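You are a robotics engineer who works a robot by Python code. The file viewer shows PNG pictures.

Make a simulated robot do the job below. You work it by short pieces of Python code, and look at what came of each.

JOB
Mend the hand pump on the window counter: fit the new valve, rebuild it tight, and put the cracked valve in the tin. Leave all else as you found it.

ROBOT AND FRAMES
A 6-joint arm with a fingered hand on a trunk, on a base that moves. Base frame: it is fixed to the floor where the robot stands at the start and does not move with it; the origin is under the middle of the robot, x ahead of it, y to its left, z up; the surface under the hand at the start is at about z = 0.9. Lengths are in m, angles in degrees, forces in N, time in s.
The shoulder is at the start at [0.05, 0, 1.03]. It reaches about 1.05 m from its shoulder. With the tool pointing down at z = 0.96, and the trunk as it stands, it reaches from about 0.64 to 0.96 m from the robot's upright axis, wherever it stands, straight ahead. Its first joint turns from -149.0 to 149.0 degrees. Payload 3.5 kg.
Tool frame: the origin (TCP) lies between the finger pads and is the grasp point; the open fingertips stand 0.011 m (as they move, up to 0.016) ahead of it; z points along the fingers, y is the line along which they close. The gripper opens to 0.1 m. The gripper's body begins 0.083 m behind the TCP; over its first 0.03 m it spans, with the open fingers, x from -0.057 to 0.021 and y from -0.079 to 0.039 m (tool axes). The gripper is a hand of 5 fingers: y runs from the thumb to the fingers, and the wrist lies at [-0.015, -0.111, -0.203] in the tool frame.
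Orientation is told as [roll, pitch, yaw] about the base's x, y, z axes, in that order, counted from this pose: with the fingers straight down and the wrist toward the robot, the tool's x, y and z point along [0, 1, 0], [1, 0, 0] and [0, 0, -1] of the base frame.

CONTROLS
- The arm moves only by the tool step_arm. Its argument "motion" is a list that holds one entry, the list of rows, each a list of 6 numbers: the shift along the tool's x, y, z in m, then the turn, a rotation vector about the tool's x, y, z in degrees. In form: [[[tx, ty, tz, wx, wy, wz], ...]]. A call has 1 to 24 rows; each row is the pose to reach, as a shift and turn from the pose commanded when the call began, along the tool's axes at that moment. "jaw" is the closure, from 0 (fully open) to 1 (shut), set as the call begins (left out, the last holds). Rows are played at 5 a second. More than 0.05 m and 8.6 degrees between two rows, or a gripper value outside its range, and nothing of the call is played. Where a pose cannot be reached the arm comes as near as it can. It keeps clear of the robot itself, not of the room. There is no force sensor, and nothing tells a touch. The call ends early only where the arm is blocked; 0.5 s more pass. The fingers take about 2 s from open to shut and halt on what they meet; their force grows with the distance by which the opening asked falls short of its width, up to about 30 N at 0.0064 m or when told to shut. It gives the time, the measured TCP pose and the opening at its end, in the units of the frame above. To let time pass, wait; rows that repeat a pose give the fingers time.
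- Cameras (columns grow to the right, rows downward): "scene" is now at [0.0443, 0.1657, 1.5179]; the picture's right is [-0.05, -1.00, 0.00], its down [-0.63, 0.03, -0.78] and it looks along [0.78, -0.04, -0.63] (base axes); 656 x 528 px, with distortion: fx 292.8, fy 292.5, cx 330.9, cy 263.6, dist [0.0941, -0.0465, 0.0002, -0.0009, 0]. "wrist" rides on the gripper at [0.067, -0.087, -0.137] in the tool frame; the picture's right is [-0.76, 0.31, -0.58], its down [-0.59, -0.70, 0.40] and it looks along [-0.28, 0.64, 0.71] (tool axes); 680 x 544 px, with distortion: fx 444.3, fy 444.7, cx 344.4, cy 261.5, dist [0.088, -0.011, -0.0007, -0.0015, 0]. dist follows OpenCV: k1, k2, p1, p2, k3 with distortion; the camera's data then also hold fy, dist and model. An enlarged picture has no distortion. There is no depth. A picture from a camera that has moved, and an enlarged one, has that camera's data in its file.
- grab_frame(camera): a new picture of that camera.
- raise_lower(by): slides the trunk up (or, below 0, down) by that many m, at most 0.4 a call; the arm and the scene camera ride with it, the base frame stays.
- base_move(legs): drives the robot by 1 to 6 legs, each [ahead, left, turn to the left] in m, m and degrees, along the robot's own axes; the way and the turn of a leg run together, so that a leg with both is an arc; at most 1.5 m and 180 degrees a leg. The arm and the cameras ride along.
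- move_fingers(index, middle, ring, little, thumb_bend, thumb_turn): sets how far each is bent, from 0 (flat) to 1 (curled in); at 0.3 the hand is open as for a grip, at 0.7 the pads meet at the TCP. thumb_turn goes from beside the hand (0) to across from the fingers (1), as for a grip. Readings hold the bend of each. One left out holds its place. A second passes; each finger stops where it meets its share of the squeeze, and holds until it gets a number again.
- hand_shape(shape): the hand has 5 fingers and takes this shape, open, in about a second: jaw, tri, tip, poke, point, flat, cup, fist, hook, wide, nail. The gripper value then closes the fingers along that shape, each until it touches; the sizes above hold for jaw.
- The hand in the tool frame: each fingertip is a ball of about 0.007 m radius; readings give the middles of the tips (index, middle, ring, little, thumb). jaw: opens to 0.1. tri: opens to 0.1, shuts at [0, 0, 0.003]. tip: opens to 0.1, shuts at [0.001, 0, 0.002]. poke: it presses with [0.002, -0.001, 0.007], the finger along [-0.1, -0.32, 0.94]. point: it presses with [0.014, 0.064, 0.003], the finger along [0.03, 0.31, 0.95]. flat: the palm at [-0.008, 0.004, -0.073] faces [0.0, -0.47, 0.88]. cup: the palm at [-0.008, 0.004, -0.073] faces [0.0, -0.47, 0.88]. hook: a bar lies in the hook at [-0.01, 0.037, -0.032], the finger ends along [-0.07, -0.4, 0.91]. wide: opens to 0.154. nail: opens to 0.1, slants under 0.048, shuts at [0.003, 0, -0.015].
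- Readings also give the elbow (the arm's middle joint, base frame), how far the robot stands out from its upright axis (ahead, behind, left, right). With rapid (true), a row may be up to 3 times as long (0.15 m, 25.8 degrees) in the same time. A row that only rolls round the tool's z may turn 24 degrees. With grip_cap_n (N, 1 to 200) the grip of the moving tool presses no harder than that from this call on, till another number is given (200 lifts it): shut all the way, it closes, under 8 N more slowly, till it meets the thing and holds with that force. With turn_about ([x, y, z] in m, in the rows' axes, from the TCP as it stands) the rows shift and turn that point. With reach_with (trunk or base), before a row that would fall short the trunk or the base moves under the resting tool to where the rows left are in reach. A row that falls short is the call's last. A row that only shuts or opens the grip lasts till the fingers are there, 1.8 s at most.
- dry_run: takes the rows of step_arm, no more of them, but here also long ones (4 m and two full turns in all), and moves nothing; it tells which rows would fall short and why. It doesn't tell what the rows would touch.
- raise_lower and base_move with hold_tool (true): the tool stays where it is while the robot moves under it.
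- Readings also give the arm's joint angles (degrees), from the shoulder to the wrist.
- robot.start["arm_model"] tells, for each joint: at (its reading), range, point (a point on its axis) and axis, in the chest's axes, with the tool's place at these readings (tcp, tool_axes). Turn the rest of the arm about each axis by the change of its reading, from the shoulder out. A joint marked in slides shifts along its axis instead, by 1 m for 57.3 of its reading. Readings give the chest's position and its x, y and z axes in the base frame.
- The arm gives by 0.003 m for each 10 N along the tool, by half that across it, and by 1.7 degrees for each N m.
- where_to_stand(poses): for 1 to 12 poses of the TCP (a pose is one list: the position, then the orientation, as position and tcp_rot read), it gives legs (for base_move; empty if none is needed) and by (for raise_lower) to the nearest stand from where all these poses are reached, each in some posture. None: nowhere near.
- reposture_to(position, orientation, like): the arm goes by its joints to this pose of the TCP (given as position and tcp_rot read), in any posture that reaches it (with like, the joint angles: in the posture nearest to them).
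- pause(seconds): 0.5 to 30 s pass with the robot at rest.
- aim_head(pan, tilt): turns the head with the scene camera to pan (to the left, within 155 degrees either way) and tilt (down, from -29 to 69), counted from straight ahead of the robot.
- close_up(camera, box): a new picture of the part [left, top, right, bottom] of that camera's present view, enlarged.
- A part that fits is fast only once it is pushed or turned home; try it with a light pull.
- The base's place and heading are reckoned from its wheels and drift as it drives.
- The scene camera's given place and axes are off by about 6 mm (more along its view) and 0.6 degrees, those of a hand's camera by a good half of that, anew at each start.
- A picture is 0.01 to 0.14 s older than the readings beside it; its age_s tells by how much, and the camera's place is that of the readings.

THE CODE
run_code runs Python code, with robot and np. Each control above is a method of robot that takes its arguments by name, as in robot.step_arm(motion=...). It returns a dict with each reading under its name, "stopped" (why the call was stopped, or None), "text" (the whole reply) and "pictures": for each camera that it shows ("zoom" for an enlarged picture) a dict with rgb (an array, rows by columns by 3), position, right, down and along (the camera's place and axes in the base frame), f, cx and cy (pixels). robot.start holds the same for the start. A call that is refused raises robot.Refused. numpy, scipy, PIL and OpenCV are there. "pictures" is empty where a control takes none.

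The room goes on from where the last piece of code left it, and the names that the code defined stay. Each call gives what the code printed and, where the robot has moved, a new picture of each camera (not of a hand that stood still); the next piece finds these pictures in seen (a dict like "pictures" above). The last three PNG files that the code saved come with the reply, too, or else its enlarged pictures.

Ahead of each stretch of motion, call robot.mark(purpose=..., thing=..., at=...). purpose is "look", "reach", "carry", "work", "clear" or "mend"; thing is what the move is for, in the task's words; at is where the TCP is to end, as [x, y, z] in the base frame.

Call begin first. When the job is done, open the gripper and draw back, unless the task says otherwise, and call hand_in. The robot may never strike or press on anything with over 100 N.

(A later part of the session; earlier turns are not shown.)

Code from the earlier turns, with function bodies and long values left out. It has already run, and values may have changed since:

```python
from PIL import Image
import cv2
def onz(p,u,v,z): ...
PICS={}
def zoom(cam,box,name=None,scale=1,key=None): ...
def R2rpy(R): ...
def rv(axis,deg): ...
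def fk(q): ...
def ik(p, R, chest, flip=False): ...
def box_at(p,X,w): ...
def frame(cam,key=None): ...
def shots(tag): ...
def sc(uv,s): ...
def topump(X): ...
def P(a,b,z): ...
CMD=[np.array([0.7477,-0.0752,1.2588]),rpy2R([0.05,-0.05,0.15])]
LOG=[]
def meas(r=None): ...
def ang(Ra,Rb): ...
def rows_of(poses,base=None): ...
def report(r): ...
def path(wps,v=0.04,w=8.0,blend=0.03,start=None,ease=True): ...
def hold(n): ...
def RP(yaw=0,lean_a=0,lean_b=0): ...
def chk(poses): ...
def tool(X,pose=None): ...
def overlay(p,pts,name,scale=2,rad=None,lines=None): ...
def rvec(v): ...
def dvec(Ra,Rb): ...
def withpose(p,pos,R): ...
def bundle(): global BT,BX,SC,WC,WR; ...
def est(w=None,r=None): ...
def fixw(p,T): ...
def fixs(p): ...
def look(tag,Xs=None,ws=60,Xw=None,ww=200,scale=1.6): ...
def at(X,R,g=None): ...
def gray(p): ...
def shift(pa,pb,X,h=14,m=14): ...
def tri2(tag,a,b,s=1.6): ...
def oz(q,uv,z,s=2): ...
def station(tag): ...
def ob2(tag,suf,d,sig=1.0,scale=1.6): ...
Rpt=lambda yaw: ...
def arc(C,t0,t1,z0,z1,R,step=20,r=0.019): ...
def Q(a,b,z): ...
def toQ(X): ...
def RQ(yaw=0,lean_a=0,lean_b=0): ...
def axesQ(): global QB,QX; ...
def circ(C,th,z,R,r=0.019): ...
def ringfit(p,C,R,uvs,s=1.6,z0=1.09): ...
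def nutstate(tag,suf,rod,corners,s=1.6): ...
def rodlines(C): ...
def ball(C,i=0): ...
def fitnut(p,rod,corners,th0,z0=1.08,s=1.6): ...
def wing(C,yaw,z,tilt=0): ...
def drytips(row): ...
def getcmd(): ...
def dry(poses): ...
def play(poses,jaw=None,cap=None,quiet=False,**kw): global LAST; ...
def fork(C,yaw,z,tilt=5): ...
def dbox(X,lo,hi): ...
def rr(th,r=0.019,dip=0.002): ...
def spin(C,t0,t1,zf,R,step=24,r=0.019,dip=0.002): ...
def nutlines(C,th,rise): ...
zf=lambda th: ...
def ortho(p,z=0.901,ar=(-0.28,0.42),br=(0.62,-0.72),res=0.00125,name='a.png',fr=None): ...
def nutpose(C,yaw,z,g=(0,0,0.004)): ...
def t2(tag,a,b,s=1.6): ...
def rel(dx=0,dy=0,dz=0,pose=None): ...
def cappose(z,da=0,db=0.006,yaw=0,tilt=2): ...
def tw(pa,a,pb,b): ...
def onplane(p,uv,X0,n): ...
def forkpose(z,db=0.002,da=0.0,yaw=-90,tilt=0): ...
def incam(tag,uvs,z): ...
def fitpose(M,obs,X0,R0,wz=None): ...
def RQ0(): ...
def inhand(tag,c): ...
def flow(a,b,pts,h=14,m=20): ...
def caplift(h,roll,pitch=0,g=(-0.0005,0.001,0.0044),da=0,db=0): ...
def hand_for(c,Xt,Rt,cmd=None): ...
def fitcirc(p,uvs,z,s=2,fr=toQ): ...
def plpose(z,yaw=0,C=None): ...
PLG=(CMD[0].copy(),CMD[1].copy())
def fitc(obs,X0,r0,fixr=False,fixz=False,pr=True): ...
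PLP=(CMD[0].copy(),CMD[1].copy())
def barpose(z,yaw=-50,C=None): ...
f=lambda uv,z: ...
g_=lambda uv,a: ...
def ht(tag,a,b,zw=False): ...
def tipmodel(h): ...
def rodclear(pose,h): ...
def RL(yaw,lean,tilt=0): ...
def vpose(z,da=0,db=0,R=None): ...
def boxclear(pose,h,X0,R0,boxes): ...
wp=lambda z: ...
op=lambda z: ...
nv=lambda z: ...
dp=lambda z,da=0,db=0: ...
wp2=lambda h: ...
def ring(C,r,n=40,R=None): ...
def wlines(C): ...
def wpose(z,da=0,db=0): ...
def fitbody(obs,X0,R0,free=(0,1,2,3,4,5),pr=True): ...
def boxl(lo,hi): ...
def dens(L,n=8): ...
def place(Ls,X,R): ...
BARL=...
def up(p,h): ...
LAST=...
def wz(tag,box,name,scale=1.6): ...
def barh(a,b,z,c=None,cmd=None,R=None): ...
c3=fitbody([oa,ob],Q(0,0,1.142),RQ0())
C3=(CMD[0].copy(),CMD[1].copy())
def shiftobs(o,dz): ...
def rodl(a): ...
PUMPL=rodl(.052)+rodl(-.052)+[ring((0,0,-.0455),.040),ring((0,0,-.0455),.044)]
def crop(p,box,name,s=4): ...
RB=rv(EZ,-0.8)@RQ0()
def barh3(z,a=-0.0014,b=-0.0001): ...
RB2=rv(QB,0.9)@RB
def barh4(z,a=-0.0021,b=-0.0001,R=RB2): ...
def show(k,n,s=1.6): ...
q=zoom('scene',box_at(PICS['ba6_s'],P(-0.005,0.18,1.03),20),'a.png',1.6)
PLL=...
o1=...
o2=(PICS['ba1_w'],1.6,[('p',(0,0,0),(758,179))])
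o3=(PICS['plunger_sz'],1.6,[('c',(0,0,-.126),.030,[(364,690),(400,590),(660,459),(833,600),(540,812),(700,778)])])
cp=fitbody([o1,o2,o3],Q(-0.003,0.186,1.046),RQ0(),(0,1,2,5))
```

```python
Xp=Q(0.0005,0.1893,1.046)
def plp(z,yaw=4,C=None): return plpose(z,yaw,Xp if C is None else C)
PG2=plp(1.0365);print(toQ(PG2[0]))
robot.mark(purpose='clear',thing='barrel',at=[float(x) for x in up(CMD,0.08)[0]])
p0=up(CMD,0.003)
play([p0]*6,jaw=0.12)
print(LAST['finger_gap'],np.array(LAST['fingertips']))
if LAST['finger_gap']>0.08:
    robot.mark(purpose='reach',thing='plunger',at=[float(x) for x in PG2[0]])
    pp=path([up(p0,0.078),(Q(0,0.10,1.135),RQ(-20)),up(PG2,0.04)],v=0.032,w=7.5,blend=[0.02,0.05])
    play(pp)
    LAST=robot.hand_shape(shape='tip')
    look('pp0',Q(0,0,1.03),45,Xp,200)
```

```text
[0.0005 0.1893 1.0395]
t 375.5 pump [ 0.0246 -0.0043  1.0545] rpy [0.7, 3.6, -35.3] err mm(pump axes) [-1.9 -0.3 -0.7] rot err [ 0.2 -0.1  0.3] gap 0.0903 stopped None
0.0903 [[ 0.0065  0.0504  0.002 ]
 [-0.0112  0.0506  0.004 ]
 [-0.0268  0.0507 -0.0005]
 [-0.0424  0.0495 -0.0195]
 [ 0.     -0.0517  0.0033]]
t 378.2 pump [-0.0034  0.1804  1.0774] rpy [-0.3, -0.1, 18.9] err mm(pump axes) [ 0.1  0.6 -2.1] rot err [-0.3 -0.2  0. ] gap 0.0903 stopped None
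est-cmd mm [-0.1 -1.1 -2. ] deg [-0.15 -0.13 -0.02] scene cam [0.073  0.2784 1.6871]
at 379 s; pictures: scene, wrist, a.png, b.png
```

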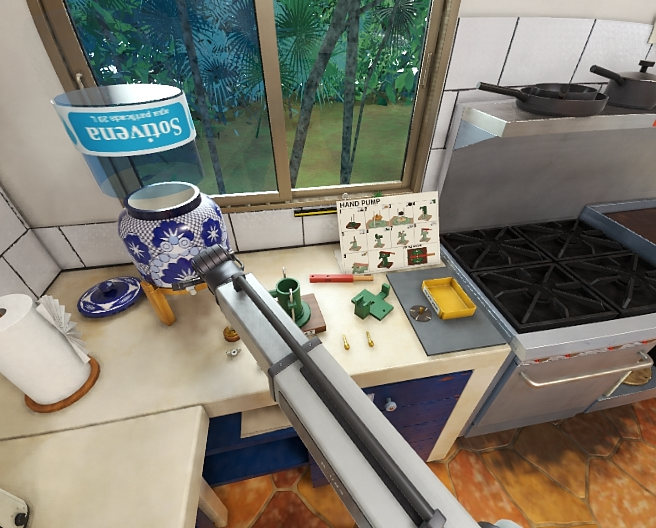

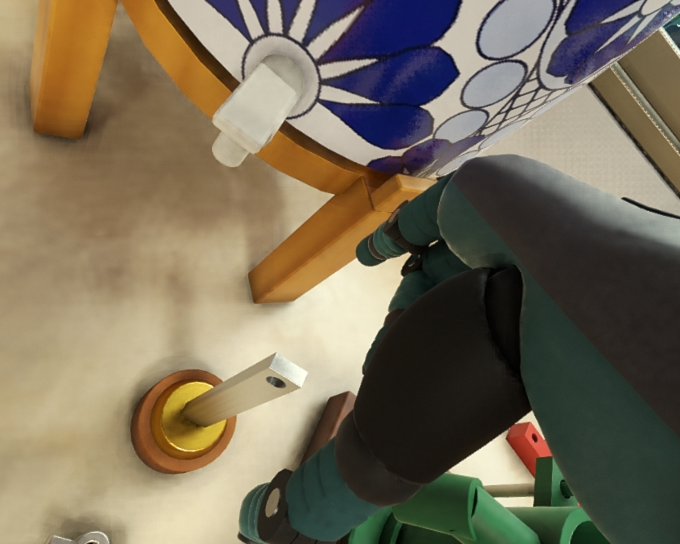

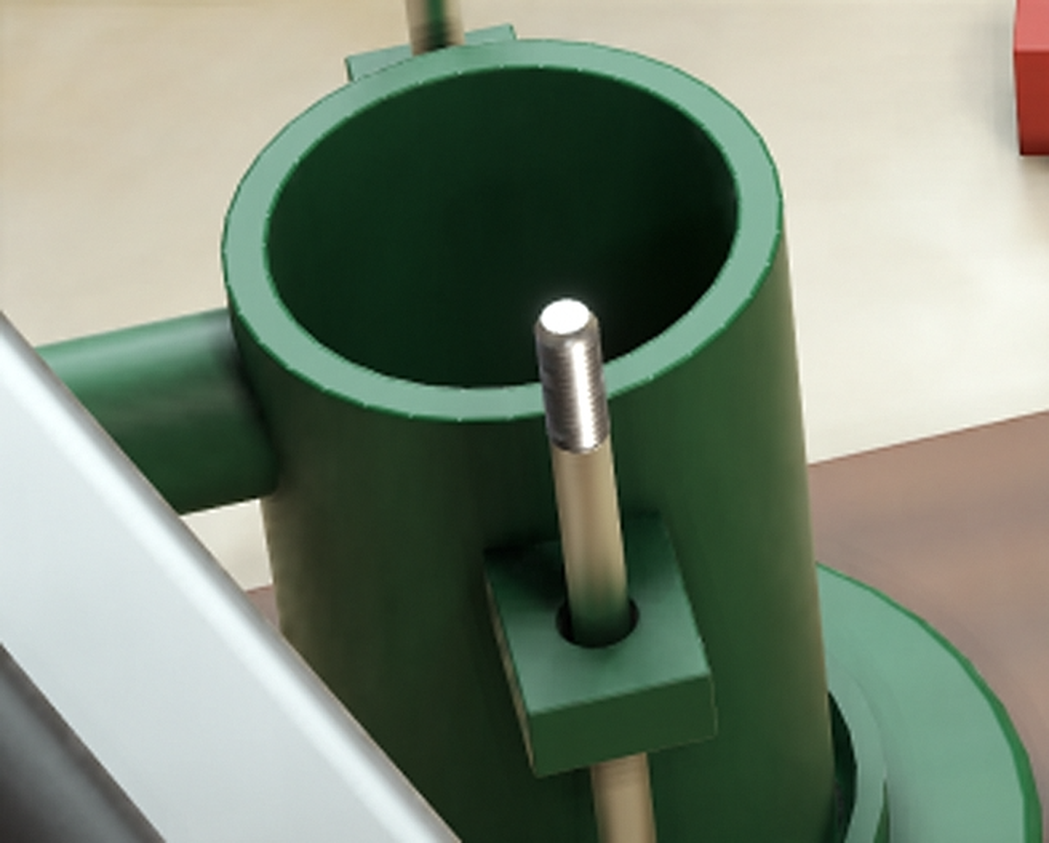

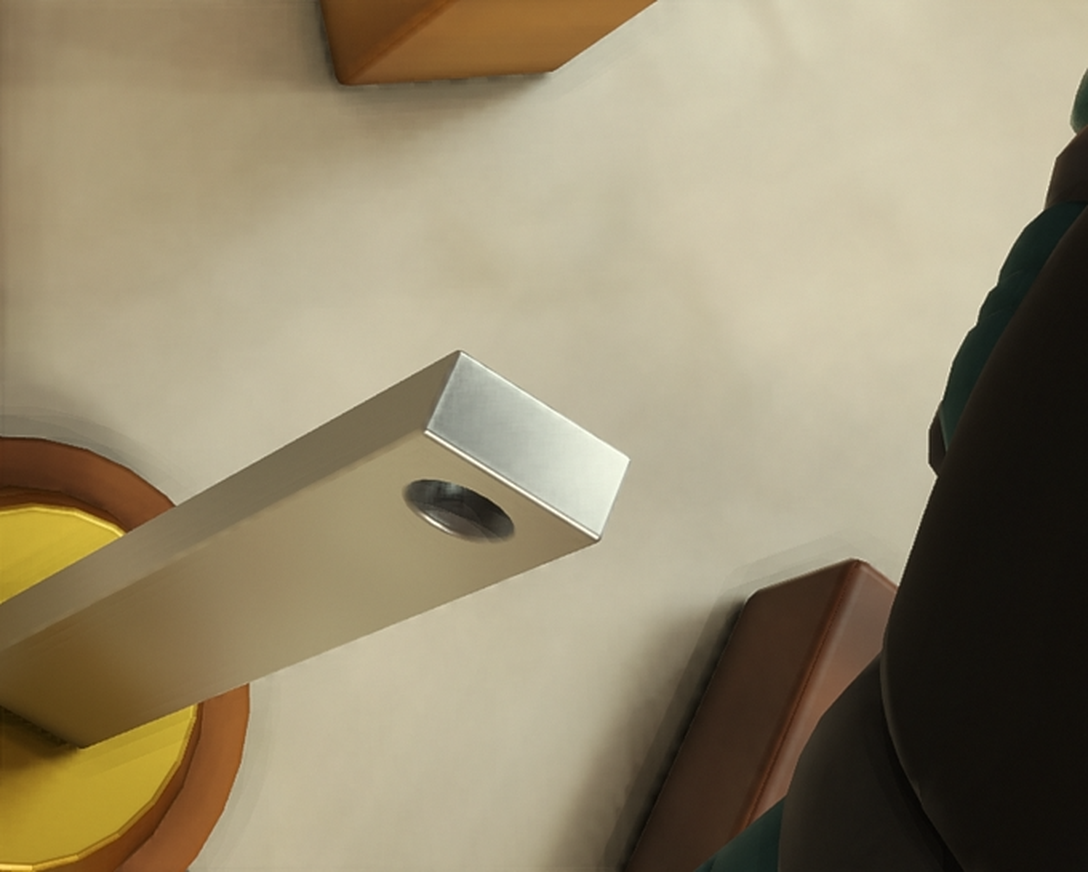

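```python
o4=(PICS['pp0_wz'],1.6,[('p',(.004,.009,0),(461,350)),('p',(.004,-.009,0),(630,461)),('p',(-.004,-.009,0),(599,541)),('p',(-.004,.009,0),(425,431)),('p',(-.004,0,-.0095),(459,511))])
cp=fitbody([o1,o4],Xp,RQ0(),(0,1,2,5));cpw=fitbody([o4],Xp,RQ0(),(0,1,5))
ob=(PICS['pp0_sz'],1.6,[('c',(0,0,0),.031,[(267,245),(310,150),(420,82),(530,67),(660,95),(738,200),(690,310),(480,387),(340,352)]),('c',(0,0,0),.0367,[(222,250),(470,421),(782,210),(530,39)]),('p',(-.052,0,-.024),(597,618))])
cbar=fitbody([ob],Q(0,0,1.066),RQ0(),(0,1,5))
print(toQ(onz(PICS['pp0_sz'],*sc((566,316),1.6),1.0965)))
overlay(PICS['pp0_sz'],[],'a.png',1.6,lines=place(BARL,*cbar));overlay(PICS['pp0_wz'],[],'b.png',1.6,lines=place(PLL,*cp));show('pl1_wz','c.png')
```

```text
Q [-0.0001  0.1896  1.0461] P [-0.0041  0.18    1.0461] rot about a,b,z (Q) [0.  0.  5.2] res mm max/rms 1.0 0.36
Q [-0.0003  0.1897  1.046 ] P [-0.0043  0.1801  1.046 ] rot about a,b,z (Q) [0.   0.   4.98] res mm max/rms 0.6 0.31
Q [ 0.0004 -0.001   1.066 ] P [ 0.0228 -0.0087  1.066 ] rot about a,b,z (Q) [ 0.    0.   -0.83] res mm max/rms 0.45 0.19
[-0.0519 -0.0009  1.0965]
at 379 s; pictures: a.png, b.png, c.png
```

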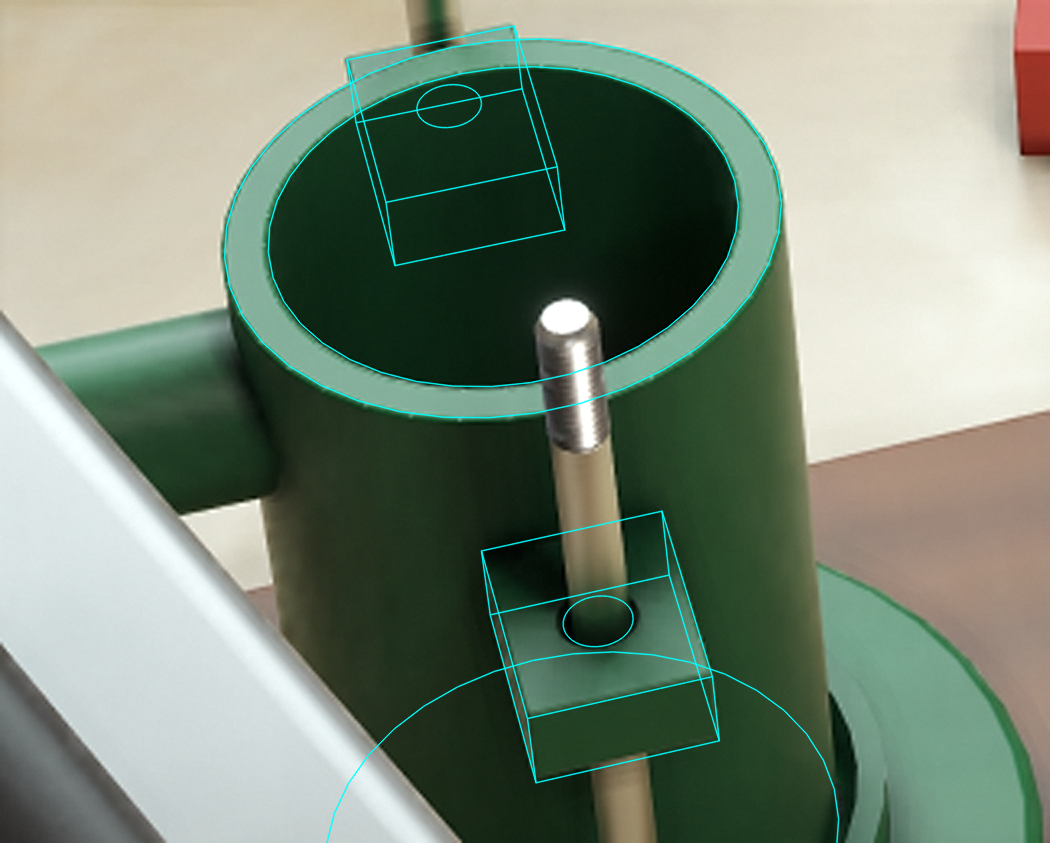

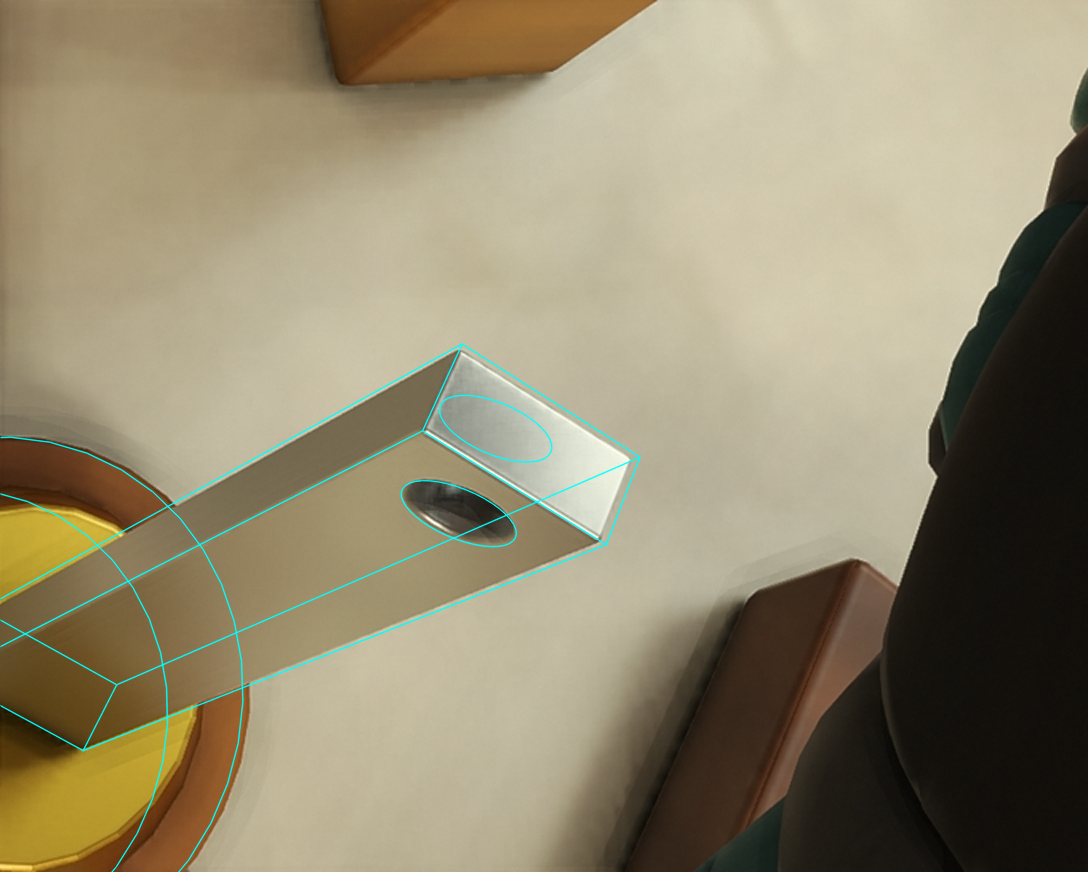

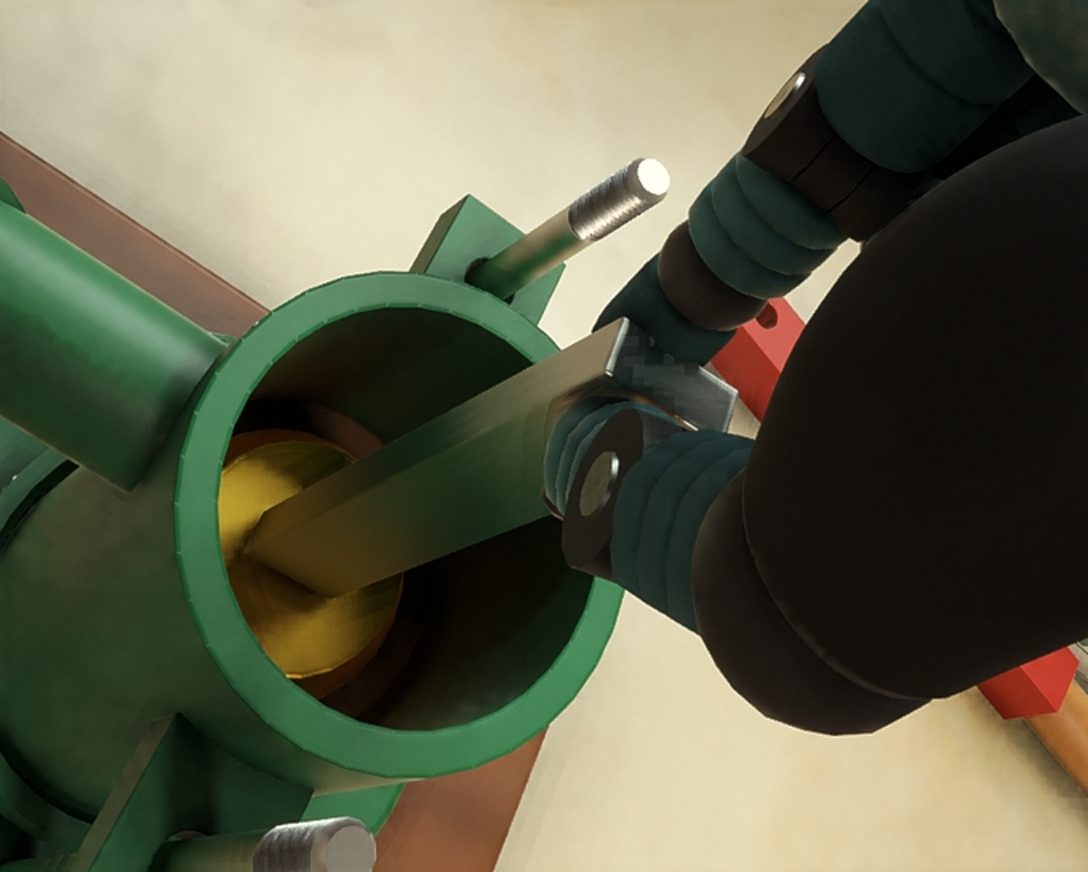

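```python
Xp=Q(0.0011,0.1897,1.046)
PG2=plp(1.0372,5)
play(path([PG2],v=0.010),jaw=0.70,cap=10)
play(hold(6),jaw=1.0,cap=10)
look('pp1',None,0,Xp,200)
print(np.array(LAST['fingertips'])[[0,4]])
```

```text
t 380.8 pump [-0.0035  0.1811  1.0402] rpy [-0.1, 0.3, 19.8] err mm(pump axes) [-0.6  0.8  0. ] rot err [-0.2  0.2 -0. ] gap 0.0359 stopped None
t 387.3 pump [-0.0034  0.1811  1.0399] rpy [-0.1, 0.3, 19.8] err mm(pump axes) [-0.5  0.8 -0.3] rot err [-0.2  0.2 -0. ] gap 0.0151 stopped None
est-cmd mm [-0.3  0.2 -0.2] deg [-0.18  0.25  0.04] scene cam [0.073  0.2784 1.6871]
[[ 0.0009  0.016   0.003 ]
 [ 0.0002 -0.0121  0.0025]]
at 388 s; pictures: scene, wrist, b.png
```

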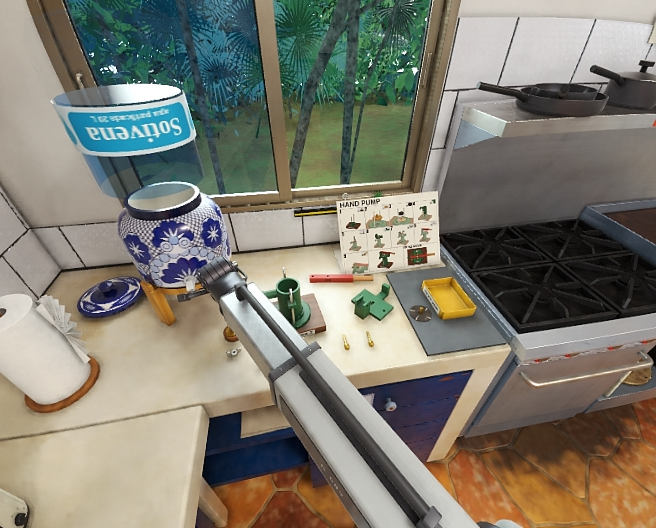

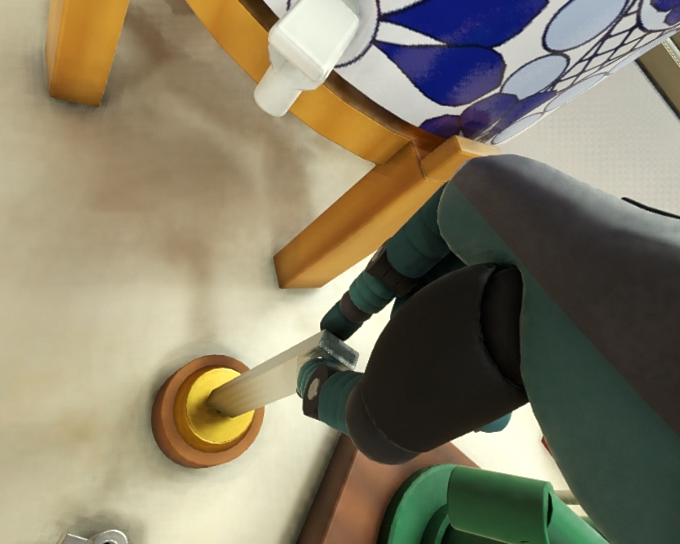

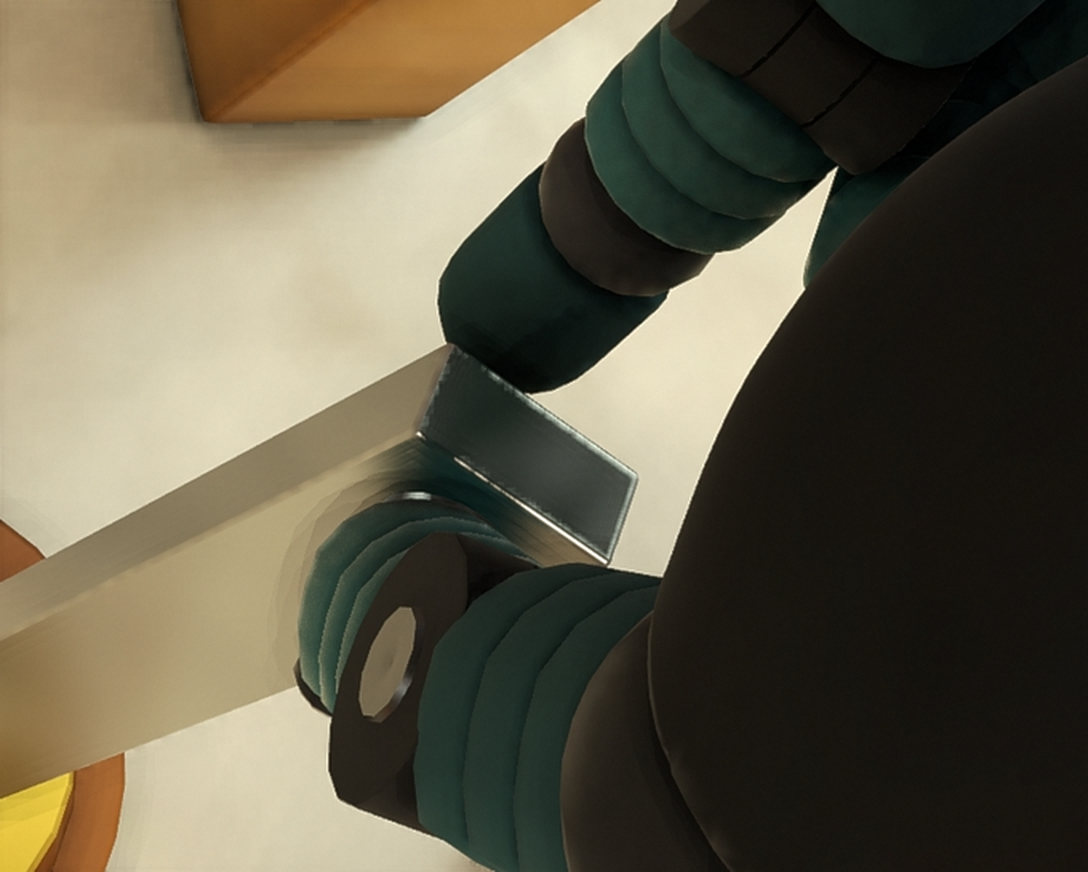

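```python
r=robot.dry_run(motion=[[[0,0,0,0,0,0]]]);print(r['text'][-900:])
print(LOG[-1][2]['text']);print(LOG[-2][2]['text'])
look('pp1b',None,0,Xp+[0,0,0.02],300)
```

```text
every row is in reach
fingertips at the last pose, as now bent (base frame): [[0.716, 0.566, 1.037], [0.696, 0.548, 1.073], [0.696, 0.532, 1.081], [0.7, 0.524, 1.089], [0.693, 0.556, 1.037]]
clock: 387.3
position: [0.7034, 0.5608, 1.0399]
tcp_rot: [-0.1, 0.3, 19.8]
finger_gap: 0.0151
shape: tip
bend: [0.62, 0.91, 0.94, 0.96, 0.66, 1.0]
fingertips: [[0.0009, 0.016, 0.003], [-0.0088, -0.0126, -0.0329], [-0.0237, -0.0169, -0.0417], [-0.0326, -0.0154, -0.0487], [0.0002, -0.0121, 0.0025]]
joint angles: [-37.0, 93.9, 0.0, 10.4, -11.9, -58.9, 20.2]
elbow: [0.5264, 0.4467, 1.238]
joints allow a turn about the tool's z of: [100.0, -90.0]
trunk travel left (down, up): [-0.695, 0.015]
robot x, y, heading: [0.0292, 0.1085, -0.1]
stands out: [0.722, 0.336, 0.497, 0.31]
chest position: [0.0286, 0.1117, 1.1989]
chest axes: [[1.0, 0.001, 0.0007], [-0.001, 1.0, -0.0016], [-0.0007, 0.0016, 1.0]]
head pan, tilt: [-2.9, 38.8]
clock: 380.8
position: [0.7033, 0.5608, 1.0402]
tcp_rot: [-0.1, 0.3, 19.8]
finger_gap: 0.0359
shape: tip
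bend: [0.59, 0.91, 0.94, 0.96, 0.55, 1.0]
fingertips: [[-0.0004, 0.0206, 0.0046], [-0.009, -0.012, -0.032], [-0.0237, -0.0169, -0.0417], [-0.0337, -0.0152, -0.0495], [-0.0002, -0.0263, 0.0023]]
joint angles: [-37.0, 93.9, 0.0, 10.4, -11.9, -59.0, 20.2]
elbow: [0.5264, 0.4467, 1.238]
joints allow a turn about the tool's z of: [100.0, -90.0]
trunk travel left (down, up): [-0.695, 0.015]
robot x, y, heading: [0.0292, 0.1085, -0.1]
stands out: [0.722, 0.336, 0.497, 0.31]
chest position: [0.0286, 0.1117, 1.1989]
chest axes: [[1.0, 0.001, 0.0007], [-0.001, 1.0, -0.0016], [-0.0007, 0.0016, 1.0]]
head pan, tilt: [-2.9, 38.8]
est-cmd mm [-0.3  0.2 -0.2] deg [-0.18  0.25  0.04] scene cam [0.073  0.2784 1.6871]
at 392 s; pictures: scene, wrist, b.png
```

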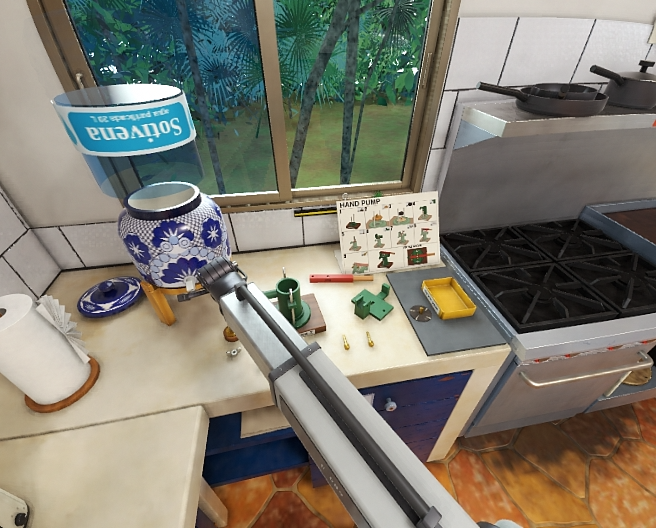

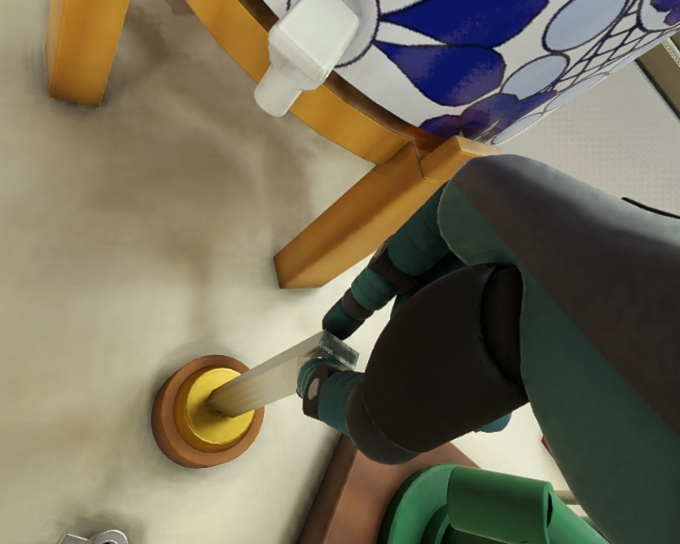

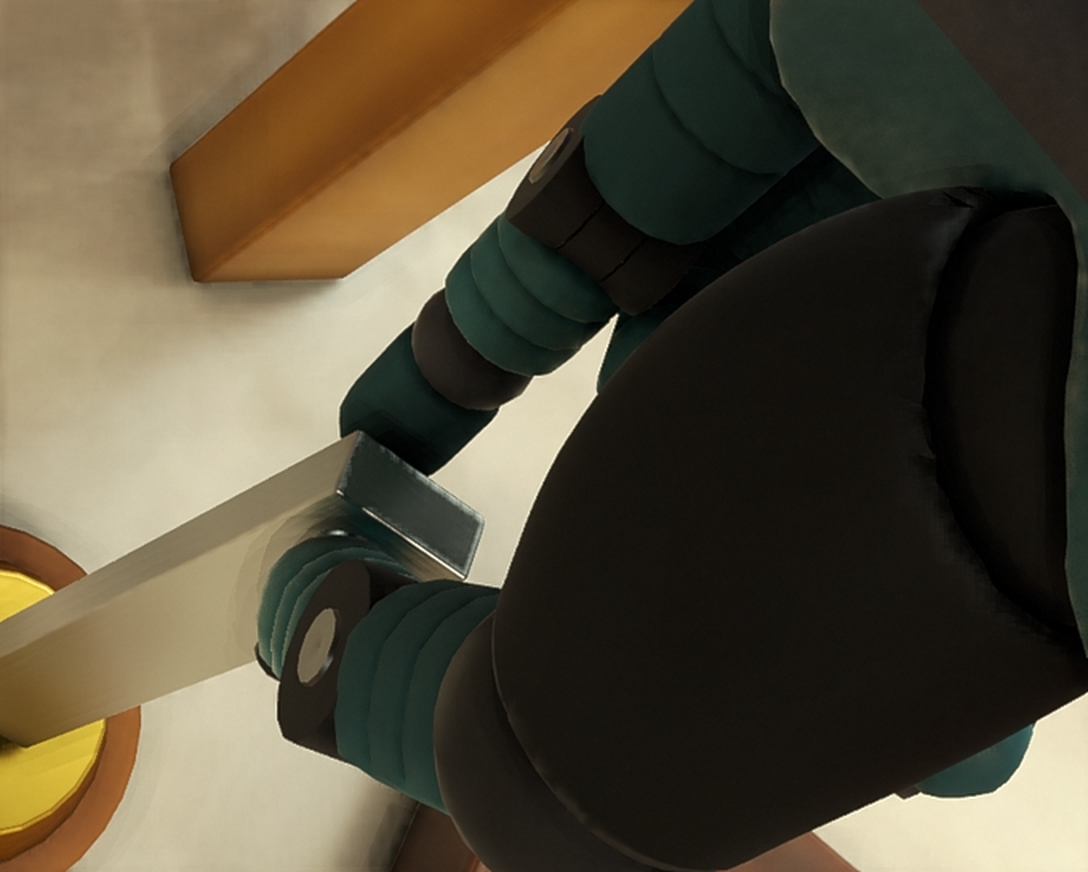

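```python
play(hold(5),jaw=1.0,cap=11)
print(np.array(LAST['fingertips']),LAST['bend'])
look('pp2',None,0,Xp,200)
```

```text
t 395.3 pump [-0.0034  0.1811  1.0399] rpy [-0.1, 0.3, 19.8] err mm(pump axes) [-0.5  0.8 -0.3] rot err [-0.2  0.2 -0. ] gap 0.0132 stopped None
[[ 0.0009  0.015   0.0028]
 [-0.0088 -0.0126 -0.0329]
 [-0.0237 -0.0169 -0.0417]
 [-0.0326 -0.0154 -0.0487]
 [ 0.0002 -0.0121  0.0025]] [0.63, 0.91, 0.94, 0.96, 0.66, 1.0]
est-cmd mm [-0.3  0.2 -0.2] deg [-0.18  0.25  0.04] scene cam [0.073  0.2784 1.6871]
at 396 s; pictures: scene, wrist, b.png
```

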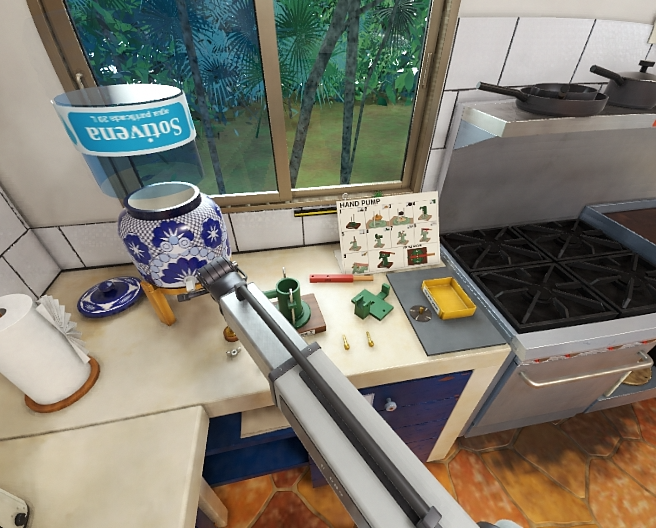

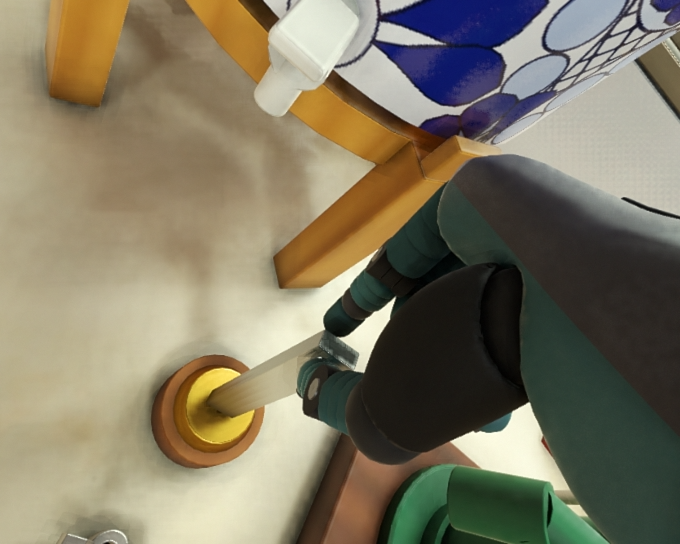

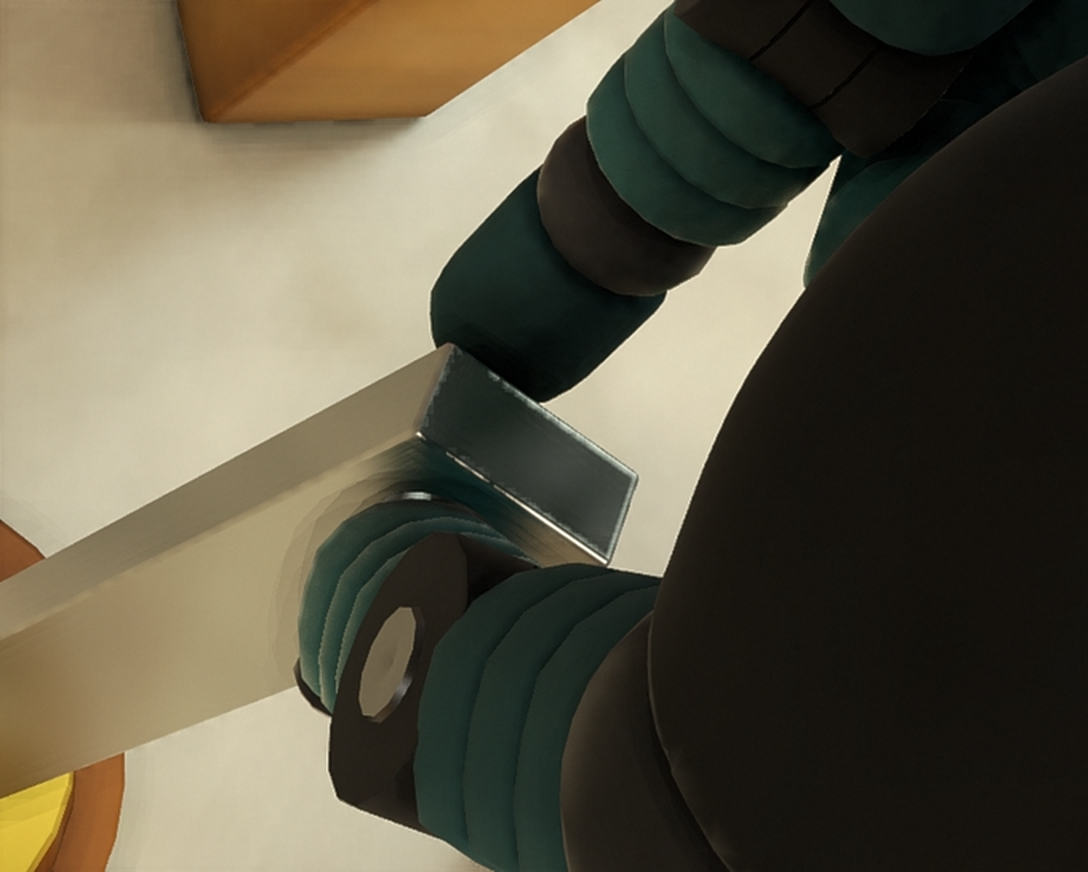

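```python
for p,R,r in LOG:
    if r.get('shape')=='tip': print(r['clock'],r['finger_gap'],r['bend'],np.array(r['fingertips'])[[0,1,4]].tolist())
```

```text
3.6 0.0192 [0.63, 0.99, 1.0, 1.0, 0.65, 1.0] [[0.0004, 0.0161, 0.0031], [-0.0085, -0.0139, -0.0447], [-0.0001, -0.0161, 0.0029]]
115.2 0.0288 [0.57, 0.91, 0.93, 0.96, 0.58, 1.0] [[-0.0004, 0.0212, 0.0042], [-0.0087, -0.0118, -0.0322], [0.0005, -0.0222, 0.0031]]
139.2 0.0255 [0.63, 0.91, 0.94, 0.96, 0.62, 1.0] [[0.0008, 0.0175, 0.0025], [-0.0093, -0.0123, -0.0318], [0.0001, -0.0178, 0.0024]]
144.2 0.0142 [0.65, 0.98, 1.0, 1.0, 0.7, 1.0] [[0.001, 0.0146, 0.003], [-0.0083, -0.0114, -0.0453], [0.002, -0.0016, 0.0018]]
145.0 0.0143 [0.65, 1.0, 1.0, 1.0, 0.7, 1.0] [[0.001, 0.0146, 0.003], [-0.0082, -0.0136, -0.047], [0.0012, -0.0023, 0.0024]]
146.5 0.0111 [0.65, 1.0, 1.0, 1.0, 0.7, 1.0] [[0.0013, 0.0138, 0.0026], [-0.0082, -0.0152, -0.0471], [0.0004, -0.0011, 0.0024]]
149.6 0.0108 [0.65, 1.0, 1.0, 1.0, 0.7, 1.0] [[0.0013, 0.0138, 0.0026], [-0.0086, -0.0139, -0.047], [0.0003, -0.001, 0.0012]]
150.0 0.0108 [0.65, 1.0, 1.0, 1.0, 0.7, 1.0] [[0.0013, 0.0138, 0.0026], [-0.0086, -0.0139, -0.047], [0.0003, -0.001, 0.0012]]
151.9 0.0291 [0.54, 0.91, 0.94, 0.96, 0.57, 1.0] [[-0.0004, 0.0239, 0.0047], [-0.0075, -0.0119, -0.0332], [0.0, -0.024, 0.0035]]
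153.2 0.0288 [0.55, 0.91, 0.93, 0.96, 0.57, 1.0] [[-0.0002, 0.0228, 0.0041], [-0.0075, -0.0119, -0.0332], [0.0, -0.024, 0.0035]]
195.3 0.0564 [0.47, 0.91, 0.94, 0.95, 0.46, 1.0] [[0.0018, 0.0366, 0.004], [-0.0087, -0.0114, -0.032], [-0.0006, -0.037, 0.0026]]
196.7 0.0564 [0.47, 0.91, 0.94, 0.95, 0.46, 1.0] [[0.0018, 0.0366, 0.004], [-0.0087, -0.0114, -0.032], [-0.0006, -0.037, 0.0026]]
199.4 0.0366 [0.54, 1.0, 1.0, 1.0, 0.55, 1.0] [[-0.0008, 0.0246, 0.0029], [-0.0081, -0.0162, -0.0478], [0.0016, -0.0257, 0.0021]]
200.8 0.0362 [0.54, 1.0, 1.0, 1.0, 0.55, 1.0] [[-0.0002, 0.0263, 0.0044], [-0.0075, -0.0146, -0.0486], [0.0016, -0.0257, 0.0021]]
204.4 0.0363 [0.54, 1.0, 1.0, 1.0, 0.55, 1.0] [[0.0008, 0.0252, 0.0036], [-0.0075, -0.0146, -0.0486], [0.0002, -0.0263, 0.003]]
205.2 0.0352 [0.54, 1.0, 1.0, 1.0, 0.56, 1.0] [[0.0001, 0.0269, 0.0038], [-0.0075, -0.0146, -0.0486], [0.0007, -0.0256, 0.0035]]
207.1 0.0595 [0.45, 0.92, 0.94, 0.96, 0.46, 1.0] [[-0.0001, 0.0349, 0.0039], [-0.0091, -0.0123, -0.0339], [0.0001, -0.037, 0.0028]]
209.8 0.0593 [0.45, 0.91, 0.94, 0.96, 0.46, 1.0] [[-0.0001, 0.0349, 0.0039], [-0.009, -0.0115, -0.0316], [0.0001, -0.037, 0.0028]]
242.6 0.0273 [0.58, 0.91, 0.93, 0.95, 0.58, 1.0] [[-0.0002, 0.0202, 0.0045], [-0.0084, -0.0125, -0.0319], [-0.0002, -0.0247, 0.0031]]
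244.0 0.0233 [0.58, 0.91, 0.93, 0.96, 0.61, 1.0] [[-0.0002, 0.0202, 0.0045], [-0.0077, -0.0119, -0.0325], [0.0001, -0.0193, 0.0027]]
248.6 0.003 [0.71, 1.0, 1.0, 1.0, 0.68, 1.0] [[0.0023, 0.0061, 0.0023], [-0.0079, -0.0159, -0.0476], [0.0001, -0.0093, 0.0019]]
250.0 0.0002 [0.72, 1.0, 1.0, 1.0, 0.68, 1.0] [[0.0037, 0.0038, 0.0004], [-0.0077, -0.0143, -0.0488], [-0.0029, -0.008, 0.0019]]
251.5 0.0016 [0.71, 1.0, 1.0, 1.0, 0.68, 1.0] [[0.0018, 0.0056, 0.0009], [-0.0077, -0.0143, -0.0488], [0.0001, -0.009, 0.0029]]
253.0 0.0009 [0.71, 1.0, 1.0, 1.0, 0.68, 1.0] [[0.0018, 0.0049, 0.0009], [-0.0077, -0.0143, -0.0488], [0.0001, -0.009, 0.0029]]
256.6 0.0011 [0.71, 1.0, 1.0, 1.0, 0.68, 1.0] [[0.0018, 0.0049, 0.0009], [-0.0077, -0.0143, -0.0488], [0.0003, -0.0084, 0.0024]]
257.5 0.0012 [0.71, 1.0, 1.0, 1.0, 0.68, 1.0] [[0.0018, 0.0049, 0.0009], [-0.0077, -0.0143, -0.0488], [0.0, -0.0086, 0.0018]]
258.4 0.0043 [0.69, 1.0, 1.0, 1.0, 0.67, 1.0] [[0.0024, 0.0081, 0.0024], [-0.0077, -0.0143, -0.0488], [0.0009, -0.0118, 0.0037]]
261.9 0.0342 [0.54, 0.91, 0.94, 0.96, 0.55, 1.0] [[0.0, 0.0252, 0.0047], [-0.0083, -0.0127, -0.0326], [0.0008, -0.0251, 0.0027]]
286.6 0.0473 [0.52, 0.91, 0.94, 0.96, 0.5, 1.0] [[-0.0005, 0.0295, 0.0043], [-0.0091, -0.0119, -0.0321], [-0.0006, -0.0318, 0.0032]]
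288.6 0.0408 [0.53, 0.91, 0.93, 0.96, 0.53, 1.0] [[0.0007, 0.0273, 0.0045], [-0.0083, -0.0111, -0.0322], [0.0002, -0.0278, 0.0031]]
290.2 0.0408 [0.53, 0.91, 0.93, 0.96, 0.53, 1.0] [[0.0007, 0.0273, 0.0045], [-0.0083, -0.0111, -0.0322], [0.0002, -0.0278, 0.0031]]
292.7 0.0285 [0.59, 1.0, 1.0, 1.0, 0.58, 1.0] [[0.0001, 0.0195, 0.0047], [-0.008, -0.0154, -0.0496], [0.0013, -0.0232, 0.0028]]
294.2 0.0284 [0.59, 1.0, 1.0, 1.0, 0.58, 1.0] [[0.0001, 0.0195, 0.0047], [-0.008, -0.0154, -0.0496], [0.0013, -0.0232, 0.0028]]
297.4 0.0284 [0.59, 1.0, 1.0, 1.0, 0.58, 1.0] [[0.0001, 0.0195, 0.0047], [-0.008, -0.0154, -0.0496], [0.0013, -0.0232, 0.0028]]
298.3 0.0284 [0.59, 1.0, 1.0, 1.0, 0.58, 1.0] [[0.0001, 0.0195, 0.0047], [-0.008, -0.0154, -0.0496], [0.0013, -0.0232, 0.0028]]
300.2 0.0412 [0.53, 0.93, 0.94, 0.96, 0.53, 1.0] [[0.0001, 0.0267, 0.0046], [-0.0075, -0.0133, -0.0361], [0.0, -0.0279, 0.0025]]
302.8 0.0412 [0.53, 0.91, 0.94, 0.96, 0.53, 1.0] [[0.0001, 0.0267, 0.0046], [-0.0085, -0.0119, -0.0323], [0.0, -0.0279, 0.0025]]
304.2 0.0246 [0.61, 0.91, 0.94, 0.96, 0.61, 1.0] [[0.0002, 0.0167, 0.0022], [-0.0091, -0.0113, -0.0317], [0.0, -0.0195, 0.0041]]
306.8 0.0064 [0.66, 1.0, 1.0, 1.0, 0.69, 1.0] [[0.0008, 0.0119, 0.0032], [-0.008, -0.0162, -0.047], [0.0004, -0.0099, 0.0025]]
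308.6 0.0061 [0.66, 1.0, 1.0, 1.0, 0.69, 1.0] [[0.0008, 0.0119, 0.0032], [-0.0078, -0.0163, -0.0487], [0.0004, -0.0099, 0.0025]]
312.4 0.0073 [0.64, 1.0, 1.0, 1.0, 0.69, 1.0] [[0.0011, 0.014, 0.0026], [-0.0087, -0.017, -0.0492], [0.0001, -0.0079, 0.0038]]
313.0 0.0073 [0.64, 1.0, 1.0, 1.0, 0.69, 1.0] [[0.0011, 0.014, 0.0026], [-0.0087, -0.017, -0.0492], [0.0001, -0.0079, 0.0038]]
315.0 0.0255 [0.56, 0.91, 0.94, 0.96, 0.59, 1.0] [[0.0, 0.0203, 0.0041], [-0.009, -0.0116, -0.0318], [0.0002, -0.0213, 0.0027]]
317.1 0.0255 [0.56, 0.91, 0.93, 0.96, 0.59, 1.0] [[0.0, 0.0203, 0.0041], [-0.009, -0.0116, -0.0318], [0.0002, -0.0213, 0.0027]]
318.5 0.0282 [0.62, 0.91, 0.93, 0.96, 0.61, 1.0] [[0.0002, 0.0181, 0.0034], [-0.0083, -0.0119, -0.0324], [0.0007, -0.0187, 0.0032]]
324.3 0.0154 [0.64, 1.0, 1.0, 1.0, 0.68, 1.0] [[0.0013, 0.0151, 0.0033], [-0.0082, -0.0156, -0.047], [-0.0002, -0.0066, 0.0022]]
325.4 0.0153 [0.64, 1.0, 1.0, 1.0, 0.71, 1.0] [[0.0013, 0.0151, 0.0033], [-0.0088, -0.0169, -0.048], [-0.0002, -0.0066, 0.0022]]
329.1 0.0153 [0.64, 1.0, 1.0, 1.0, 0.71, 1.0] [[0.0013, 0.0151, 0.0033], [-0.0088, -0.0169, -0.048], [-0.0002, -0.0066, 0.0022]]
330.5 0.0156 [0.64, 1.0, 1.0, 1.0, 0.72, 1.0] [[0.0016, 0.0165, 0.0037], [-0.0088, -0.0169, -0.048], [-0.0002, -0.0066, 0.0022]]
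331.2 0.0159 [0.64, 1.0, 1.0, 1.0, 0.72, 1.0] [[0.0006, 0.015, 0.0035], [-0.0082, -0.016, -0.0497], [-0.0002, -0.0066, 0.0022]]
332.3 0.0251 [0.54, 0.98, 0.99, 1.0, 0.62, 1.0] [[0.0, 0.0249, 0.004], [-0.0086, -0.0147, -0.0435], [-0.0003, -0.018, 0.0037]]
334.7 0.0334 [0.51, 0.91, 0.94, 0.96, 0.54, 1.0] [[-0.0002, 0.0266, 0.0044], [-0.0072, -0.0119, -0.0323], [-0.0004, -0.0276, 0.002]]
340.6 0.0334 [0.51, 0.91, 0.94, 0.96, 0.54, 1.0] [[-0.0002, 0.0266, 0.0044], [-0.0072, -0.0119, -0.0323], [-0.0004, -0.0276, 0.002]]
345.7 0.0323 [0.6, 1.0, 1.0, 1.0, 0.57, 1.0] [[0.0002, 0.0186, 0.0029], [-0.0084, -0.0156, -0.0485], [0.0, -0.0242, 0.0027]]
346.8 0.0323 [0.6, 1.0, 1.0, 1.0, 0.57, 1.0] [[0.0002, 0.0186, 0.0029], [-0.008, -0.0149, -0.0487], [0.0, -0.0242, 0.0027]]
348.9 0.0322 [0.6, 1.0, 1.0, 1.0, 0.57, 1.0] [[0.0002, 0.0186, 0.0029], [-0.008, -0.0149, -0.0487], [0.0, -0.0242, 0.0027]]
350.5 0.0322 [0.6, 1.0, 1.0, 1.0, 0.57, 1.0] [[0.0002, 0.0186, 0.0029], [-0.008, -0.0149, -0.0487], [-0.0008, -0.0229, 0.0024]]
352.2 0.0422 [0.54, 0.93, 0.95, 0.98, 0.54, 1.0] [[0.0, 0.0265, 0.0041], [-0.0093, -0.0133, -0.0341], [-0.0008, -0.0281, 0.0028]]
356.7 0.0421 [0.54, 0.91, 0.93, 0.96, 0.54, 1.0] [[0.0, 0.0265, 0.0041], [-0.0081, -0.0122, -0.0321], [-0.0008, -0.0281, 0.0028]]
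380.8 0.0359 [0.59, 0.91, 0.94, 0.96, 0.55, 1.0] [[-0.0004, 0.0206, 0.0046], [-0.009, -0.012, -0.032], [-0.0002, -0.0263, 0.0023]]
387.3 0.0151 [0.62, 0.91, 0.94, 0.96, 0.66, 1.0] [[0.0009, 0.016, 0.003], [-0.0088, -0.0126, -0.0329], [0.0002, -0.0121, 0.0025]]
395.3 0.0132 [0.63, 0.91, 0.94, 0.96, 0.66, 1.0] [[0.0009, 0.015, 0.0028], [-0.0088, -0.0126, -0.0329], [0.0002, -0.0121, 0.0025]]
at 396 s; pictures: none, as the robot has not moved
```

```python
p1=rel(dy=-0.0045)
play([rel(dy=-0.002),p1,p1,p1,p1,p1],jaw=1.0,cap=10)
print(np.array(LAST['fingertips']),LAST['bend'])
look('pp3',None,0,Xp,200)
```

```text
t 400.4 pump [-0.0078  0.1789  1.0389] rpy [-0.1, 0.3, 19.8] err mm(pump axes) [-0.5 -0.4 -1.3] rot err [-0.2  0.2 -0. ] gap 0.0162 stopped None
[[ 0.0005  0.0116  0.0024]
 [-0.009  -0.0131 -0.0352]
 [-0.024  -0.0181 -0.0447]
 [-0.0317 -0.0168 -0.0538]
 [ 0.0012 -0.0059  0.0014]] [0.68, 0.93, 0.96, 0.99, 0.74, 1.0]
est-cmd mm [-0.5 -0.9 -1.5] deg [-0.18  0.26 -0.02] scene cam [0.0733 0.2785 1.6871]
at 400 s; pictures: scene, wrist, b.png
```

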